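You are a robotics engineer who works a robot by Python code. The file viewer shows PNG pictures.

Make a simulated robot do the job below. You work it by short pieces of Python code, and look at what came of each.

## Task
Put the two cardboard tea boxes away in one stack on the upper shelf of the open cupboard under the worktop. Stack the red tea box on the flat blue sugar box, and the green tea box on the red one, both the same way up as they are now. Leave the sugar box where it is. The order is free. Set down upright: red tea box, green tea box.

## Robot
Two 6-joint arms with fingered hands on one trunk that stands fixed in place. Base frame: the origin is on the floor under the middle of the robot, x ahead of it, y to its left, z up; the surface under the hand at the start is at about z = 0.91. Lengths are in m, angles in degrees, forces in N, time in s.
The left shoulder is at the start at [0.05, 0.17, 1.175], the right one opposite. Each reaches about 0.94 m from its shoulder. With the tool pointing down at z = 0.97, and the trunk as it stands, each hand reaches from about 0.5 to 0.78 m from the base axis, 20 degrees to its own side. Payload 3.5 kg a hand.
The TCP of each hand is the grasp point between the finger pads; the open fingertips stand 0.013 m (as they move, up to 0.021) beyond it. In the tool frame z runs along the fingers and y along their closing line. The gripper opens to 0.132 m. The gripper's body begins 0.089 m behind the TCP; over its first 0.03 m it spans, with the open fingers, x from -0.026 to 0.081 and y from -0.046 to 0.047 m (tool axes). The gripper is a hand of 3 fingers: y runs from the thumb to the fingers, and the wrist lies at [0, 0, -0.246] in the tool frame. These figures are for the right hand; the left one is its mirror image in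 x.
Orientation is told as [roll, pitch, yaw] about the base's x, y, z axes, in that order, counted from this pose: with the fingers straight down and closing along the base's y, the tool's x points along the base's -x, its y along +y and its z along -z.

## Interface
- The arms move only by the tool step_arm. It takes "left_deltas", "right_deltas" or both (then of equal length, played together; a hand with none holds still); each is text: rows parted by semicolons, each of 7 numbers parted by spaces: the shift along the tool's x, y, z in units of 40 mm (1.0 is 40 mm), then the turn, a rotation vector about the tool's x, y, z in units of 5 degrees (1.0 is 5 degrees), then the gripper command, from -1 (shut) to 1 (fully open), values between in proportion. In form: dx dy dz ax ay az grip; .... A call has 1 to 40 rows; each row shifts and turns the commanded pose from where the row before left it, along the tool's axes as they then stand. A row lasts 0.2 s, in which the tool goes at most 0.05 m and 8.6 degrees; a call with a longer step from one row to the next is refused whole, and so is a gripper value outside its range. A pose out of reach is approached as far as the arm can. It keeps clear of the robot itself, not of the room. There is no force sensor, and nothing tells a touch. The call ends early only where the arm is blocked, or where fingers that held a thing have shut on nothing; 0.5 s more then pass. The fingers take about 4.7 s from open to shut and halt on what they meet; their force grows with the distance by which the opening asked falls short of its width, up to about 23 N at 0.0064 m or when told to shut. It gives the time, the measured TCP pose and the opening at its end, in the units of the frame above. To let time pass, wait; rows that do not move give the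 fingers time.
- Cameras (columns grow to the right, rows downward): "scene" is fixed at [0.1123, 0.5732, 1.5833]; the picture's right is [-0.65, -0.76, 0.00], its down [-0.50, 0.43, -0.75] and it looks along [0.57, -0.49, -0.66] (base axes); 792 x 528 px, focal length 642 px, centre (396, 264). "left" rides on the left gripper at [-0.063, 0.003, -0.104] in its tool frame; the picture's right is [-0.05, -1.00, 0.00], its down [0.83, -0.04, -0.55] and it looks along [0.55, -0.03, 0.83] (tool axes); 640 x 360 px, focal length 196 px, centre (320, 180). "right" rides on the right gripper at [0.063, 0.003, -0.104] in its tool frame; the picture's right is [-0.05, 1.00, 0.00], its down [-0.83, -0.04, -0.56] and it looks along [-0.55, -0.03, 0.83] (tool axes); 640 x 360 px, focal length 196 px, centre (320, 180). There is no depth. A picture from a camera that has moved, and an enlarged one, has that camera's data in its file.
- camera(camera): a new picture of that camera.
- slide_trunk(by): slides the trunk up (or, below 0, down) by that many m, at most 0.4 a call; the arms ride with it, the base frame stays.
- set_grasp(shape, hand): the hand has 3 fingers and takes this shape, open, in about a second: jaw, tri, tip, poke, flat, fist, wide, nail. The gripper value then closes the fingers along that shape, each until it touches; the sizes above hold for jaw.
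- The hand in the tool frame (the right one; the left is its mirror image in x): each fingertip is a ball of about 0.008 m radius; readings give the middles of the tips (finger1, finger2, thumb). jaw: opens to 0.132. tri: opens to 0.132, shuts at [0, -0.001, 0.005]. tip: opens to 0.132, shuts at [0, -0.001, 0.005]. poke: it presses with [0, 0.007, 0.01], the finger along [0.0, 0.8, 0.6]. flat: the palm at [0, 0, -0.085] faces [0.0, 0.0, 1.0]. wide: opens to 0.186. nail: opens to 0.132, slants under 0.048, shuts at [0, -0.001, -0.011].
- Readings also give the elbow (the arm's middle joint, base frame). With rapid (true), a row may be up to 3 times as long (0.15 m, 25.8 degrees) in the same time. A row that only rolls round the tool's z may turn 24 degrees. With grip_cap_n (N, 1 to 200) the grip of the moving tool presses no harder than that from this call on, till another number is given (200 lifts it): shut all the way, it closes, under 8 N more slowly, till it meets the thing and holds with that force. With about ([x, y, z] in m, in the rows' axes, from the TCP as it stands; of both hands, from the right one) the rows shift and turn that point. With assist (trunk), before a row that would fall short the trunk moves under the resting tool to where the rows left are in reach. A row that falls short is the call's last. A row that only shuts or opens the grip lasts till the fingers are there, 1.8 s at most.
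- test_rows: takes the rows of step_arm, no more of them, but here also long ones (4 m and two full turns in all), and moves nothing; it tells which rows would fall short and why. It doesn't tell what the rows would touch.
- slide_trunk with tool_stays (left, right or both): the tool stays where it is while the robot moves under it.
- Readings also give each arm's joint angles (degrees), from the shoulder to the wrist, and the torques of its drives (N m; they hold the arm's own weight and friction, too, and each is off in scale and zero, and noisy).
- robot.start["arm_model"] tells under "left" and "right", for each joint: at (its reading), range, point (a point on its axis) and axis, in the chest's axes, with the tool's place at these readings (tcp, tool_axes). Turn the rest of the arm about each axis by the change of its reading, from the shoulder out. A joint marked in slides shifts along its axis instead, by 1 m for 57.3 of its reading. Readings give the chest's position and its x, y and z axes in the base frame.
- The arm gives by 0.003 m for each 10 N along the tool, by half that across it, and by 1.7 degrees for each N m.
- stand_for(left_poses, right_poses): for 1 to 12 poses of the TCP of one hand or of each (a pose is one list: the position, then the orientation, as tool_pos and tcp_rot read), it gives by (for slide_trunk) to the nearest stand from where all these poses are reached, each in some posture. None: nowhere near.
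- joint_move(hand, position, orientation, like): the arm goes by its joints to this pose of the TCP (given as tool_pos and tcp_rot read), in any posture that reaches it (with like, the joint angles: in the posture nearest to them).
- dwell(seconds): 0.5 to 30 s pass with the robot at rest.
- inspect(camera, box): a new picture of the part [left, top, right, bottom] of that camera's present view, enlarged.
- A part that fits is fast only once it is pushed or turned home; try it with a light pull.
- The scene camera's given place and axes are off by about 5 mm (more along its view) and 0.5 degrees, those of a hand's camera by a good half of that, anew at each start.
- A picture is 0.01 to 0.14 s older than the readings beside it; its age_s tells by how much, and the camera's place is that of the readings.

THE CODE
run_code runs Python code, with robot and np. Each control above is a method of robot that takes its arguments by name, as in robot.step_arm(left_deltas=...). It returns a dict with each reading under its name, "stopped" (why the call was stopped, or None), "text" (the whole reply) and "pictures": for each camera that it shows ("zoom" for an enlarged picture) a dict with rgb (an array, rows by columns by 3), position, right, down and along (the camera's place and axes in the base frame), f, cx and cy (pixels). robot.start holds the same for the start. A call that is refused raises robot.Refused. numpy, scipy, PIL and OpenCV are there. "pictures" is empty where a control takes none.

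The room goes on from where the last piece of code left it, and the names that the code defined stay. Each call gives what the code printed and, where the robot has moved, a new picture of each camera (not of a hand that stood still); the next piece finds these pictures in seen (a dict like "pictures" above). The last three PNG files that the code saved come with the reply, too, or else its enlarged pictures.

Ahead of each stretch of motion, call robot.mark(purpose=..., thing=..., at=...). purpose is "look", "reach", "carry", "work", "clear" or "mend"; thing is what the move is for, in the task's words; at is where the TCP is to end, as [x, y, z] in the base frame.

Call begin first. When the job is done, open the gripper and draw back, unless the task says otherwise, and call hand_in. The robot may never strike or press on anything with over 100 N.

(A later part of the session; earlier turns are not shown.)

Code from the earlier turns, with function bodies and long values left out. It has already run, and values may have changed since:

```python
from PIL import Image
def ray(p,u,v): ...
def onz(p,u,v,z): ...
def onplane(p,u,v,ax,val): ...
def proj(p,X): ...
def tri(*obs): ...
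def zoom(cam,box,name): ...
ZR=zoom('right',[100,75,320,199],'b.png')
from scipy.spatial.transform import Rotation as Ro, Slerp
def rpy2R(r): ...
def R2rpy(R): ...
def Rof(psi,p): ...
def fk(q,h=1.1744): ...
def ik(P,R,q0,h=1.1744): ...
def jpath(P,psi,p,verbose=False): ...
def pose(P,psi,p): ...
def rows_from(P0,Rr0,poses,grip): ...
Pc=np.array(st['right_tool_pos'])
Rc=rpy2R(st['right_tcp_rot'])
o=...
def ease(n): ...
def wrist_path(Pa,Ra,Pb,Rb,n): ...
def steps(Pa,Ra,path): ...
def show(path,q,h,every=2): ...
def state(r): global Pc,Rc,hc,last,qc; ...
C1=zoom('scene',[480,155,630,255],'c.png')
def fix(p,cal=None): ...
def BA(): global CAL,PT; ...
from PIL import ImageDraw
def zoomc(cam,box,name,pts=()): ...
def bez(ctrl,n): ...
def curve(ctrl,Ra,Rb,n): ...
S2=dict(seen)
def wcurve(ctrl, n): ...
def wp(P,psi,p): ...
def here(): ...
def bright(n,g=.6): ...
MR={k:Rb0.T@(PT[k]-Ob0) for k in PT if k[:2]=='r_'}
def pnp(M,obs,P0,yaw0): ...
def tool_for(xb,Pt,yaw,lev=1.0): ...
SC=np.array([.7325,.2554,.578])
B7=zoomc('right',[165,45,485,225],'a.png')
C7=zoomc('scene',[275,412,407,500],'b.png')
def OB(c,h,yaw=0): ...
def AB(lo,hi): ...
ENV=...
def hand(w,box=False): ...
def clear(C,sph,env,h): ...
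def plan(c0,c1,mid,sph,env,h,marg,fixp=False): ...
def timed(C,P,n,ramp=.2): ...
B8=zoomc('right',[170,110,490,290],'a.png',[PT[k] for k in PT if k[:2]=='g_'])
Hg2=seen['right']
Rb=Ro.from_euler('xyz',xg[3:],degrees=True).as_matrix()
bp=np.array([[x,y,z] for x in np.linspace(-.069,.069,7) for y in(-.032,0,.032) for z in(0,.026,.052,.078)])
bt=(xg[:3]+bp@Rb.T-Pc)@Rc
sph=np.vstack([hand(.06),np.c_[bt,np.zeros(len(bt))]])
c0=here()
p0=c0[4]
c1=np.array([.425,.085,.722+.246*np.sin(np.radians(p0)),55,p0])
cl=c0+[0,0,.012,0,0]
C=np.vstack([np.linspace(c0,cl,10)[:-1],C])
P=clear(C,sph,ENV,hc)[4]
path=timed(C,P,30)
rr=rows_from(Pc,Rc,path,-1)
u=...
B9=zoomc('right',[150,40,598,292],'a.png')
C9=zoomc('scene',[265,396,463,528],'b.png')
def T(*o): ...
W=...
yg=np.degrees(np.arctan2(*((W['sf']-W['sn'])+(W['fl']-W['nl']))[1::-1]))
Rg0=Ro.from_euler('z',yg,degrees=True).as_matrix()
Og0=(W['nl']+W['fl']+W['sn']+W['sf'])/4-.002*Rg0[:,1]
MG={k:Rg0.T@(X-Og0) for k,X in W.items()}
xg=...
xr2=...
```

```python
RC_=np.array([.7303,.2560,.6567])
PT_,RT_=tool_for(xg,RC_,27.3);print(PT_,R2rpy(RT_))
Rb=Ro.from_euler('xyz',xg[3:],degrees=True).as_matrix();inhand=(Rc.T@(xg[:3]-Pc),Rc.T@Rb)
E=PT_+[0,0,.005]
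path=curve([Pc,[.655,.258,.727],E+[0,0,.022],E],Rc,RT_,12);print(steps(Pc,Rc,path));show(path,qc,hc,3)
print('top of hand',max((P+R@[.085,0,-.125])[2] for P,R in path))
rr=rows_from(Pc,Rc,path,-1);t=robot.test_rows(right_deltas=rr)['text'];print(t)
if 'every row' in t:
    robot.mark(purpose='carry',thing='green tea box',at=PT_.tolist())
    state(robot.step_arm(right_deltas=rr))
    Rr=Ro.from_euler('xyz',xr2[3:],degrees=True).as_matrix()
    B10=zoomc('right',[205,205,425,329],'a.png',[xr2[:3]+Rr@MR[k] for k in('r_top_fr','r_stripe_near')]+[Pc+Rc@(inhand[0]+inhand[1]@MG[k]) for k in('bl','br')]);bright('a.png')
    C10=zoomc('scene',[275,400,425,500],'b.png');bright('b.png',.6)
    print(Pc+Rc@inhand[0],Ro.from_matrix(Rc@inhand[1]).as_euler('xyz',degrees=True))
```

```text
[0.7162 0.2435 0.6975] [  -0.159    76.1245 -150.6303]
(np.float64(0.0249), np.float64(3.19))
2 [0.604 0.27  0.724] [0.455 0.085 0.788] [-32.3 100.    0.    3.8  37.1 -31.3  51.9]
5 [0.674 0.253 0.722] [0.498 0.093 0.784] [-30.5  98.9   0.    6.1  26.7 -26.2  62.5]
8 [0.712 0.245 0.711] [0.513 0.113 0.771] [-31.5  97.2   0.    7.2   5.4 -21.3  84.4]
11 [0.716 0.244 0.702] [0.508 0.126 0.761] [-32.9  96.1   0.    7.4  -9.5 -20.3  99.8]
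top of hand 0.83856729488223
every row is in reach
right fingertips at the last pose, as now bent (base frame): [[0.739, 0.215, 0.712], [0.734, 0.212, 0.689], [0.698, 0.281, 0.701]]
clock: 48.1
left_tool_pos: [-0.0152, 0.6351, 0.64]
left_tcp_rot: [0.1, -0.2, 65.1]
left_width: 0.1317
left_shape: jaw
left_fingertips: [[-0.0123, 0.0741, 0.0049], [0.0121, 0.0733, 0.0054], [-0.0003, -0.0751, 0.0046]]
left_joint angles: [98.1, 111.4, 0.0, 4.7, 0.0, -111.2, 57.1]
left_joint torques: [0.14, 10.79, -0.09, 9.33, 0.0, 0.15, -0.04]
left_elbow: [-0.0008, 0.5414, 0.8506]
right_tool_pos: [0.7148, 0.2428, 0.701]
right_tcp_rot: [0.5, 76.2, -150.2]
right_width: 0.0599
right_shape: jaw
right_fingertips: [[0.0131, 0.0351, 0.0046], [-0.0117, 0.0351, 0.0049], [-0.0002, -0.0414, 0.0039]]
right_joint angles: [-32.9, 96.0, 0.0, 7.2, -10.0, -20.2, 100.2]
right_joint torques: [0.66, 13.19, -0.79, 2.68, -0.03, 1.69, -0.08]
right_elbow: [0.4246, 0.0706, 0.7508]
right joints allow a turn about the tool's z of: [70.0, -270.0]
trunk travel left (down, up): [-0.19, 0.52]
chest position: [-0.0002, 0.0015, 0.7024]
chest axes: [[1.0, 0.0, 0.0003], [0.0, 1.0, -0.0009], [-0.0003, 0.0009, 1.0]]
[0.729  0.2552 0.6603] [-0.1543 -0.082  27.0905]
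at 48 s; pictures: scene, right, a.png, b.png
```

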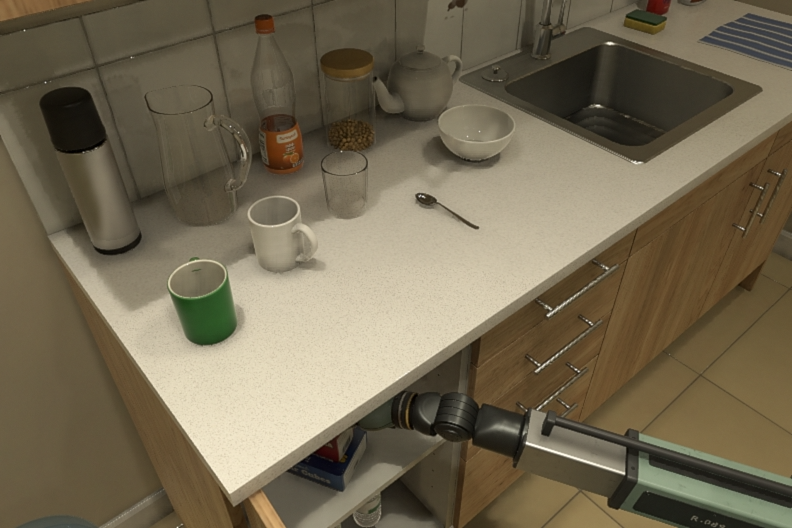

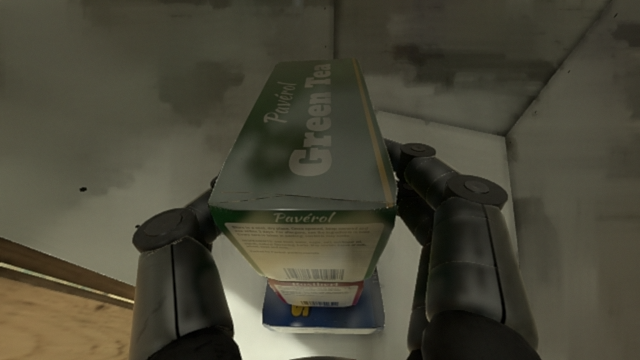

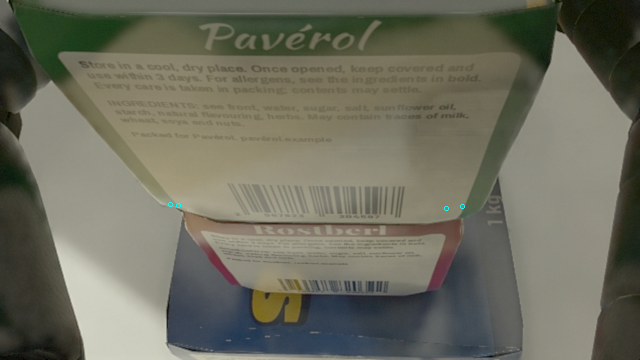

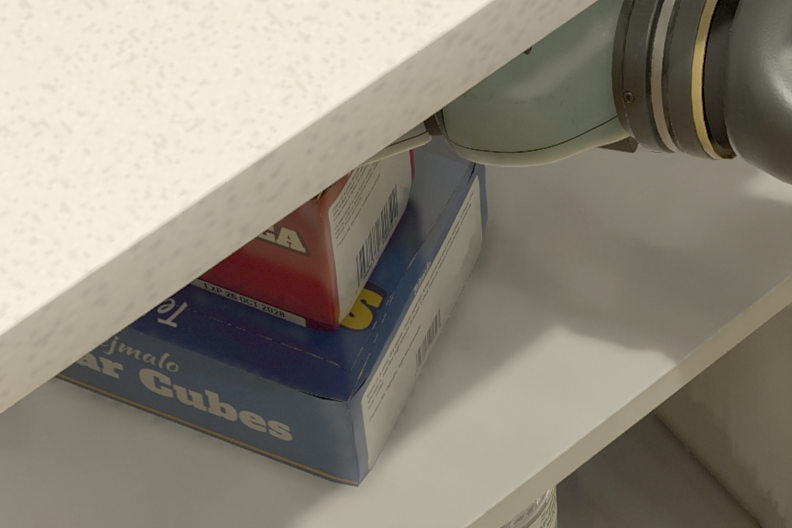

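```python
path=[(Pc+[.001,-.0003,-.0028],Rc),(Pc+[.001,-.0003,-.0045],Rc)]
H0=seen['right']['rgb']
state(robot.step_arm(right_deltas=rows_from(Pc,Rc,path,-1)))
B11=zoomc('right',[205,205,425,329],'a.png');bright('a.png')
print(Pc+Rc@inhand[0])
```

```text
clock: 48.7
left_tool_pos: [-0.0152, 0.6352, 0.64]
left_tcp_rot: [0.1, -0.2, 65.1]
left_width: 0.1317
left_shape: jaw
left_fingertips: [[-0.0123, 0.0741, 0.0049], [0.0121, 0.0733, 0.0054], [-0.0003, -0.0751, 0.0046]]
left_joint angles: [98.1, 111.4, 0.0, 4.7, 0.0, -111.2, 57.1]
left_joint torques: [0.28, 10.88, -0.01, 9.18, 0.02, 0.15, -0.06]
left_elbow: [-0.0008, 0.5414, 0.8506]
right_tool_pos: [0.7163, 0.2426, 0.6974]
right_tcp_rot: [0.4, 76.2, -150.2]
right_width: 0.0599
right_shape: jaw
right_fingertips: [[0.0131, 0.0351, 0.0046], [-0.0117, 0.0351, 0.0049], [-0.0002, -0.0414, 0.0039]]
right_joint angles: [-32.7, 95.6, 0.0, 7.3, -9.7, -19.8, 99.9]
right_joint torques: [0.47, 12.83, -0.57, 2.62, -0.03, 1.51, -0.1]
right_elbow: [0.4241, 0.0734, 0.7511]
right joints allow a turn about the tool's z of: [70.0, -270.0]
trunk travel left (down, up): [-0.19, 0.52]
chest position: [-0.0002, 0.0015, 0.7024]
chest axes: [[1.0, 0.0, 0.0003], [0.0, 1.0, -0.0009], [-0.0003, 0.0009, 1.0]]
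[0.7305 0.255  0.6567]
at 49 s; pictures: scene, a.png
```

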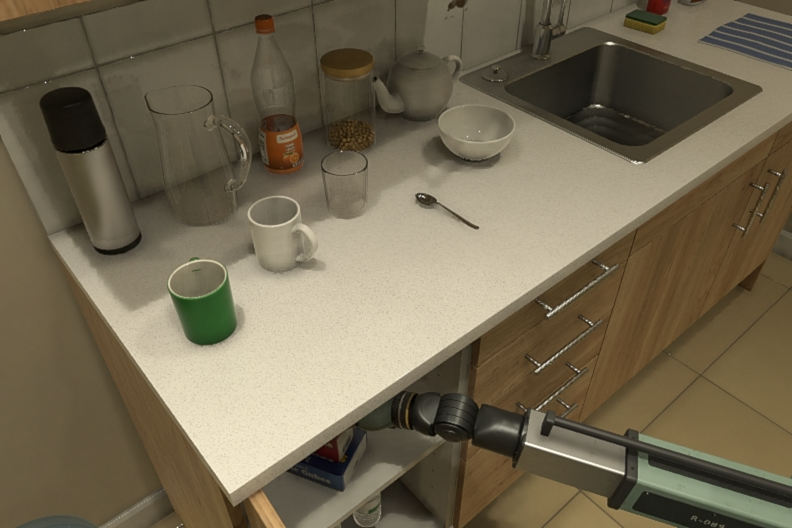

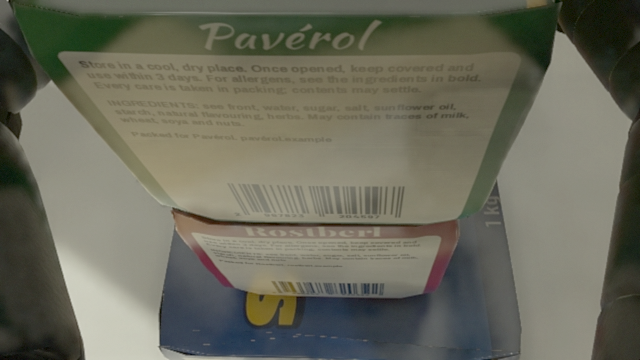

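```python
state(robot.step_arm(right_deltas=rows_from(Pc,Rc,[(Pc+[0,0,-.002],Rc)],-1)))
B12=zoomc('right',[205,205,425,329],'a.png');bright('a.png')
print(Pc+Rc@inhand[0])
```

```text
clock: 49.0
left_tool_pos: [-0.0152, 0.6351, 0.64]
left_tcp_rot: [0.1, -0.2, 65.1]
left_width: 0.1317
left_shape: jaw
left_fingertips: [[-0.0123, 0.0741, 0.0049], [0.0121, 0.0733, 0.0054], [-0.0003, -0.0751, 0.0046]]
left_joint angles: [98.1, 111.4, 0.0, 4.7, 0.0, -111.2, 57.1]
left_joint torques: [0.05, 10.68, -0.12, 9.14, 0.04, 0.15, -0.05]
left_elbow: [-0.0008, 0.5414, 0.8506]
right_tool_pos: [0.7162, 0.2425, 0.6972]
right_tcp_rot: [0.3, 76.2, -150.4]
right_width: 0.0599
right_shape: jaw
right_fingertips: [[0.0131, 0.0351, 0.0046], [-0.0117, 0.0351, 0.0049], [-0.0002, -0.0414, 0.0039]]
right_joint angles: [-32.7, 95.6, 0.0, 7.3, -9.7, -19.7, 99.9]
right_joint torques: [0.92, 11.72, -0.77, 2.09, 0.11, 0.99, -0.24]
right_elbow: [0.4241, 0.0734, 0.7511]
right joints allow a turn about the tool's z of: [70.0, -270.0]
trunk travel left (down, up): [-0.19, 0.52]
chest position: [-0.0003, 0.0015, 0.7024]
chest axes: [[1.0, 0.0, 0.0004], [0.0, 1.0, -0.0009], [-0.0004, 0.0009, 1.0]]
[0.7304 0.2549 0.6565]
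at 49 s; pictures: scene, a.png
```

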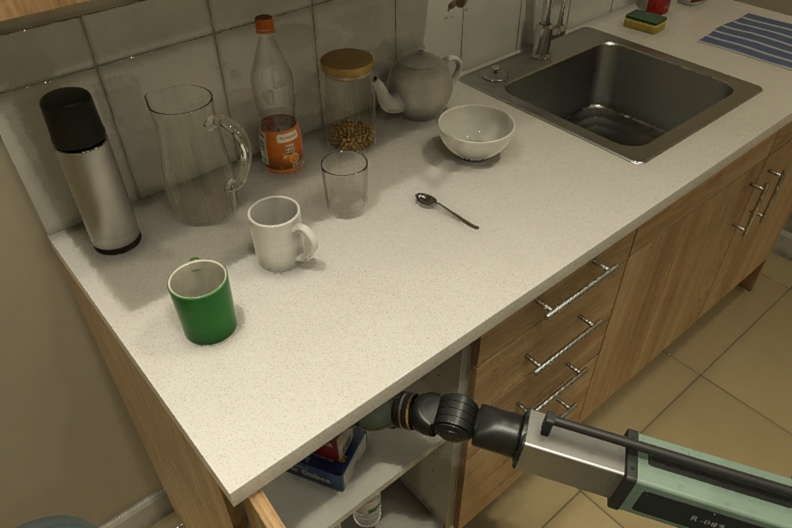

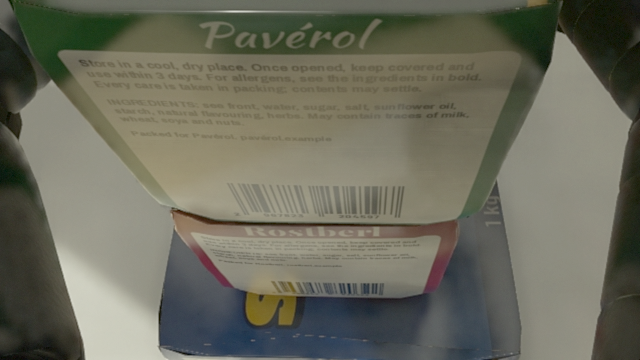

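```python
c0=here();env=dict(ENV,green=OB([.7304,.255,.695],[.068,.032,.039],27.2));del env['red'];env['red']=OB([.7303,.256,.617],[.068,.032,.039],27.2)
ctrl=[c0,c0+np.r_[-.06*u,0,0],c0+np.r_[-.11*u+[0,0,.005],0,0],[.415,.03,.785,38,16],[.44,-.03,.81,60,20]]
C=[]
for s in np.linspace(0,1,200):
    c=np.array(ctrl,float)
    while len(c)>1: c=c[:-1]*(1-s)+c[1:]*s
    C.append(c[0])
C=np.array(C);o,L_,el,bend,P=clear(C,hand(.104),env,hc);print({k:round(float(v.min()),3) for k,v in o.items()},o['green'][::20],L_.min())
path=timed(C,P,12,.3);print(steps(Pc,Rc,path));show(path,qc,hc,1)
rr='0 0 0 0 0 0 0.58; '+rows_from(Pc,Rc,path,list(np.linspace(.62,1,12)));t=robot.test_rows(right_deltas=rr)['text'];print(t)
if 'every row' in t and o['green'].min()>.008 and o['top'].min()>.025:
    robot.mark(purpose='clear',thing='green tea box',at=path[-1][0].tolist())
    state(robot.step_arm(right_deltas=rr))
    B13=zoomc('right',[280,50,600,230],'a.png');bright('a.png')
    C13=zoomc('scene',[275,400,425,500],'b.png');bright('b.png',.6)
```

```text
Traceback (most recent call last):
  File "code37", line 3, in <module>
    ctrl=[c0,c0+np.r_[-.06*u,0,0],c0+np.r_[-.11*u+[0,0,.005],0,0],[.415,.03,.785,38,16],[.44,-.03,.81,60,20]]
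             ~~^~~~~~~~~~~~~~~~~~
ValueError: operands could not be broadcast together with shapes (5,) (3,)
at 49 s; pictures: none, as the robot has not moved
```

```python
ud=np.array([np.cos(np.radians(27.7)),np.sin(np.radians(27.7)),0])
ctrl=[c0,c0+np.r_[-.06*ud,0,0],c0+np.r_[-.11*ud+[0,0,.005],0,0],[.415,.03,.785,38,16],[.44,-.03,.81,60,20]]
C=[]
for s in np.linspace(0,1,200):
    c=np.array(ctrl,float)
    while len(c)>1: c=c[:-1]*(1-s)+c[1:]*s
    C.append(c[0])
C=np.array(C);o,L_,el,bend,P=clear(C,hand(.104),env,hc);print({k:round(float(v.min()),3) for k,v in o.items()},o['green'][::20],L_.min())
path=timed(C,P,12,.3);print(steps(Pc,Rc,path));show(path,qc,hc,1)
rr='0 0 0 0 0 0 0.58; '+rows_from(Pc,Rc,path,list(np.linspace(.62,1,12)));t=robot.test_rows(right_deltas=rr)['text'];print(t)
if 'every row' in t and o['green'].min()>.008 and o['top'].min()>.025:
    robot.mark(purpose='clear',thing='green tea box',at=path[-1][0].tolist())
    state(robot.step_arm(right_deltas=rr))
    B13=zoomc('right',[280,50,600,230],'a.png');bright('a.png')
    C13=zoomc('scene',[275,400,425,500],'b.png');bright('b.png',.6)
```

```text
{'top': 0.035, 'rail': 0.045, 'drawers': 0.027, 'handles': 0.039, 'door': 0.154, 'lwall': 0.127, 'shelf': 0.147, 'sugar': 0.096, 'green': 0.012, 'red': 0.033} [0.0125 0.0123 0.012  0.016  0.028  0.0364 0.0442 0.0507 0.0568 0.0645] 0.4260790380753958
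(np.float64(0.0257), np.float64(5.22))
0 [0.711 0.24  0.697] [0.503 0.123 0.756] [-33.   95.6   0.    7.  -10.7 -19.7 100.9]
1 [0.697 0.232 0.697] [0.489 0.116 0.756] [-33.1  95.8   0.    6.1 -10.9 -20.  101.2]
2 [0.677 0.222 0.698] [0.469 0.104 0.757] [-33.3  96.2   0.    4.8 -10.4 -20.4 100.6]
3 [0.654 0.21  0.701] [0.448 0.089 0.761] [-33.1  96.9   0.    3.3  -7.  -21.2  97.1]
4 [0.633 0.199 0.705] [0.433 0.07  0.767] [-32.2  98.    0.    2.1   1.3 -22.6  88.6]
5 [0.616 0.191 0.71 ] [0.425 0.05  0.775] [-30.5  99.4   0.    1.2  13.4 -25.5  76.3]
6 [0.602 0.185 0.714] [0.424 0.03  0.783] [-28.3 100.7   0.    0.6  25.  -29.9  64.3]
7 [0.589 0.181 0.718] [0.426 0.012 0.792] [-26.  102.    0.    0.4  34.3 -35.3  54.7]
8 [0.577 0.177 0.722] [ 0.43  -0.004  0.799] [-23.6 103.    0.    0.3  41.4 -41.4  47.3]
9 [0.566 0.174 0.724] [ 0.435 -0.018  0.805] [-21.6 103.8   0.    0.3  46.2 -47.1  42.1]
10 [0.558 0.171 0.725] [ 0.439 -0.027  0.809] [-20.3 104.3   0.    0.4  49.  -51.   39. ]
11 [0.556 0.17  0.726] [ 0.44 -0.03  0.81] [-19.8 104.5   0.    0.4  49.9 -52.4  38. ]
every row is in reach
right fingertips at the last pose, as now bent (base frame): [[0.59, 0.16, 0.734], [0.586, 0.153, 0.711], [0.521, 0.194, 0.723]]
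clock: 53.1
left_tool_pos: [-0.0153, 0.635, 0.6401]
left_tcp_rot: [0.1, -0.2, 65.1]
left_width: 0.1317
left_shape: jaw
left_fingertips: [[-0.0123, 0.0741, 0.0049], [0.0121, 0.0733, 0.0054], [-0.0003, -0.0751, 0.0046]]
left_joint angles: [98.1, 111.4, 0.0, 4.7, 0.0, -111.2, 57.1]
left_joint torques: [0.15, 11.16, -0.08, 8.87, 0.04, 0.16, -0.06]
left_elbow: [-0.0008, 0.5414, 0.8506]
right_tool_pos: [0.5556, 0.1698, 0.7257]
right_tcp_rot: [-0.3, 69.8, -120.3]
right_width: 0.1302
right_shape: jaw
right_fingertips: [[0.012, 0.0742, 0.0046], [-0.0119, 0.0743, 0.005], [0.0003, -0.0746, 0.004]]
right_joint angles: [-19.6, 104.4, 0.0, 0.5, 49.9, -52.7, 38.1]
right_joint torques: [0.57, 8.83, -0.22, 4.99, 0.97, 0.44, -0.13]
right_elbow: [0.3457, -0.0636, 0.7864]
right joints allow a turn about the tool's z of: [130.0, -210.0]
trunk travel left (down, up): [-0.19, 0.52]
chest position: [-0.0004, 0.0014, 0.7024]
chest axes: [[1.0, 0.0, 0.0005], [0.0, 1.0, -0.0007], [-0.0005, 0.0007, 1.0]]
at 53 s; pictures: scene, right, a.png, b.png
```

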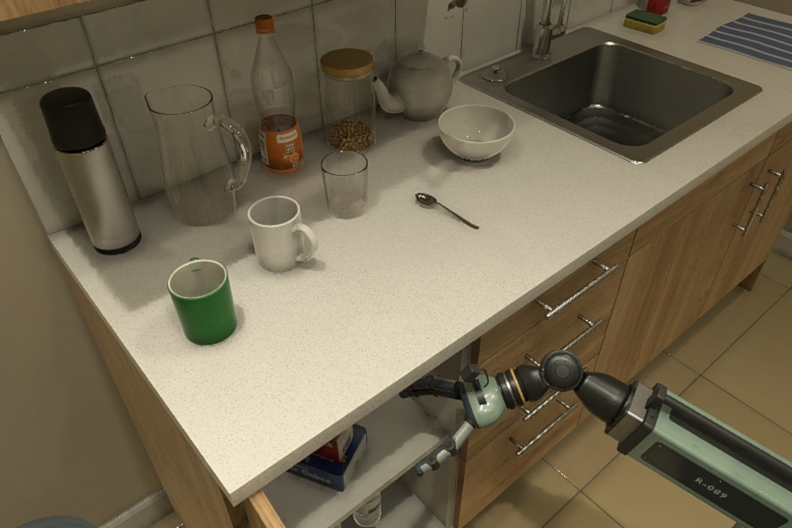

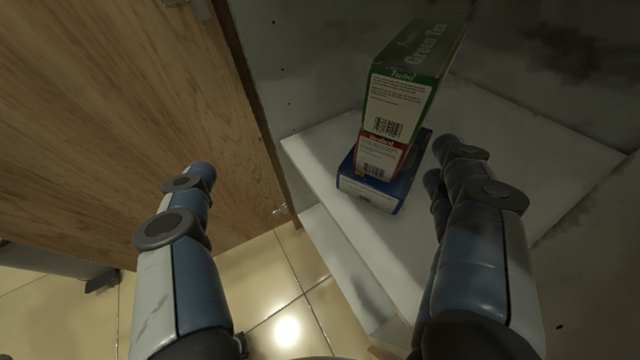

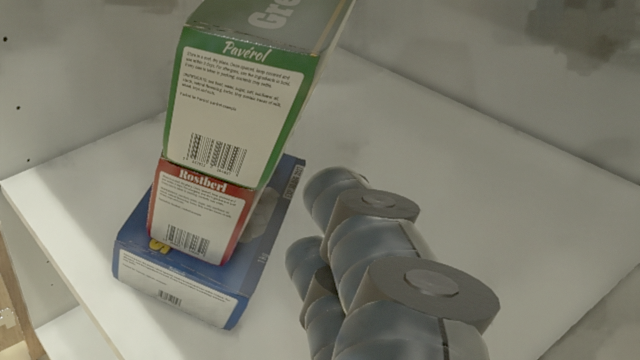

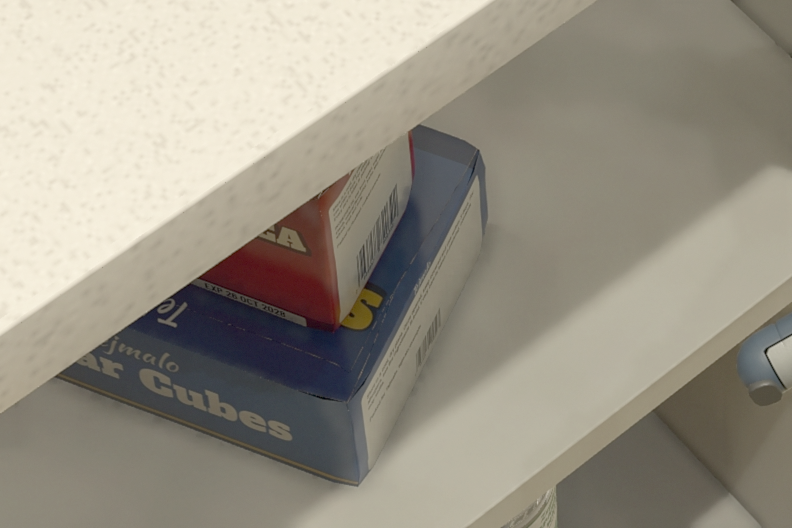

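Request:
hand_in()

```text
Handed in.
```

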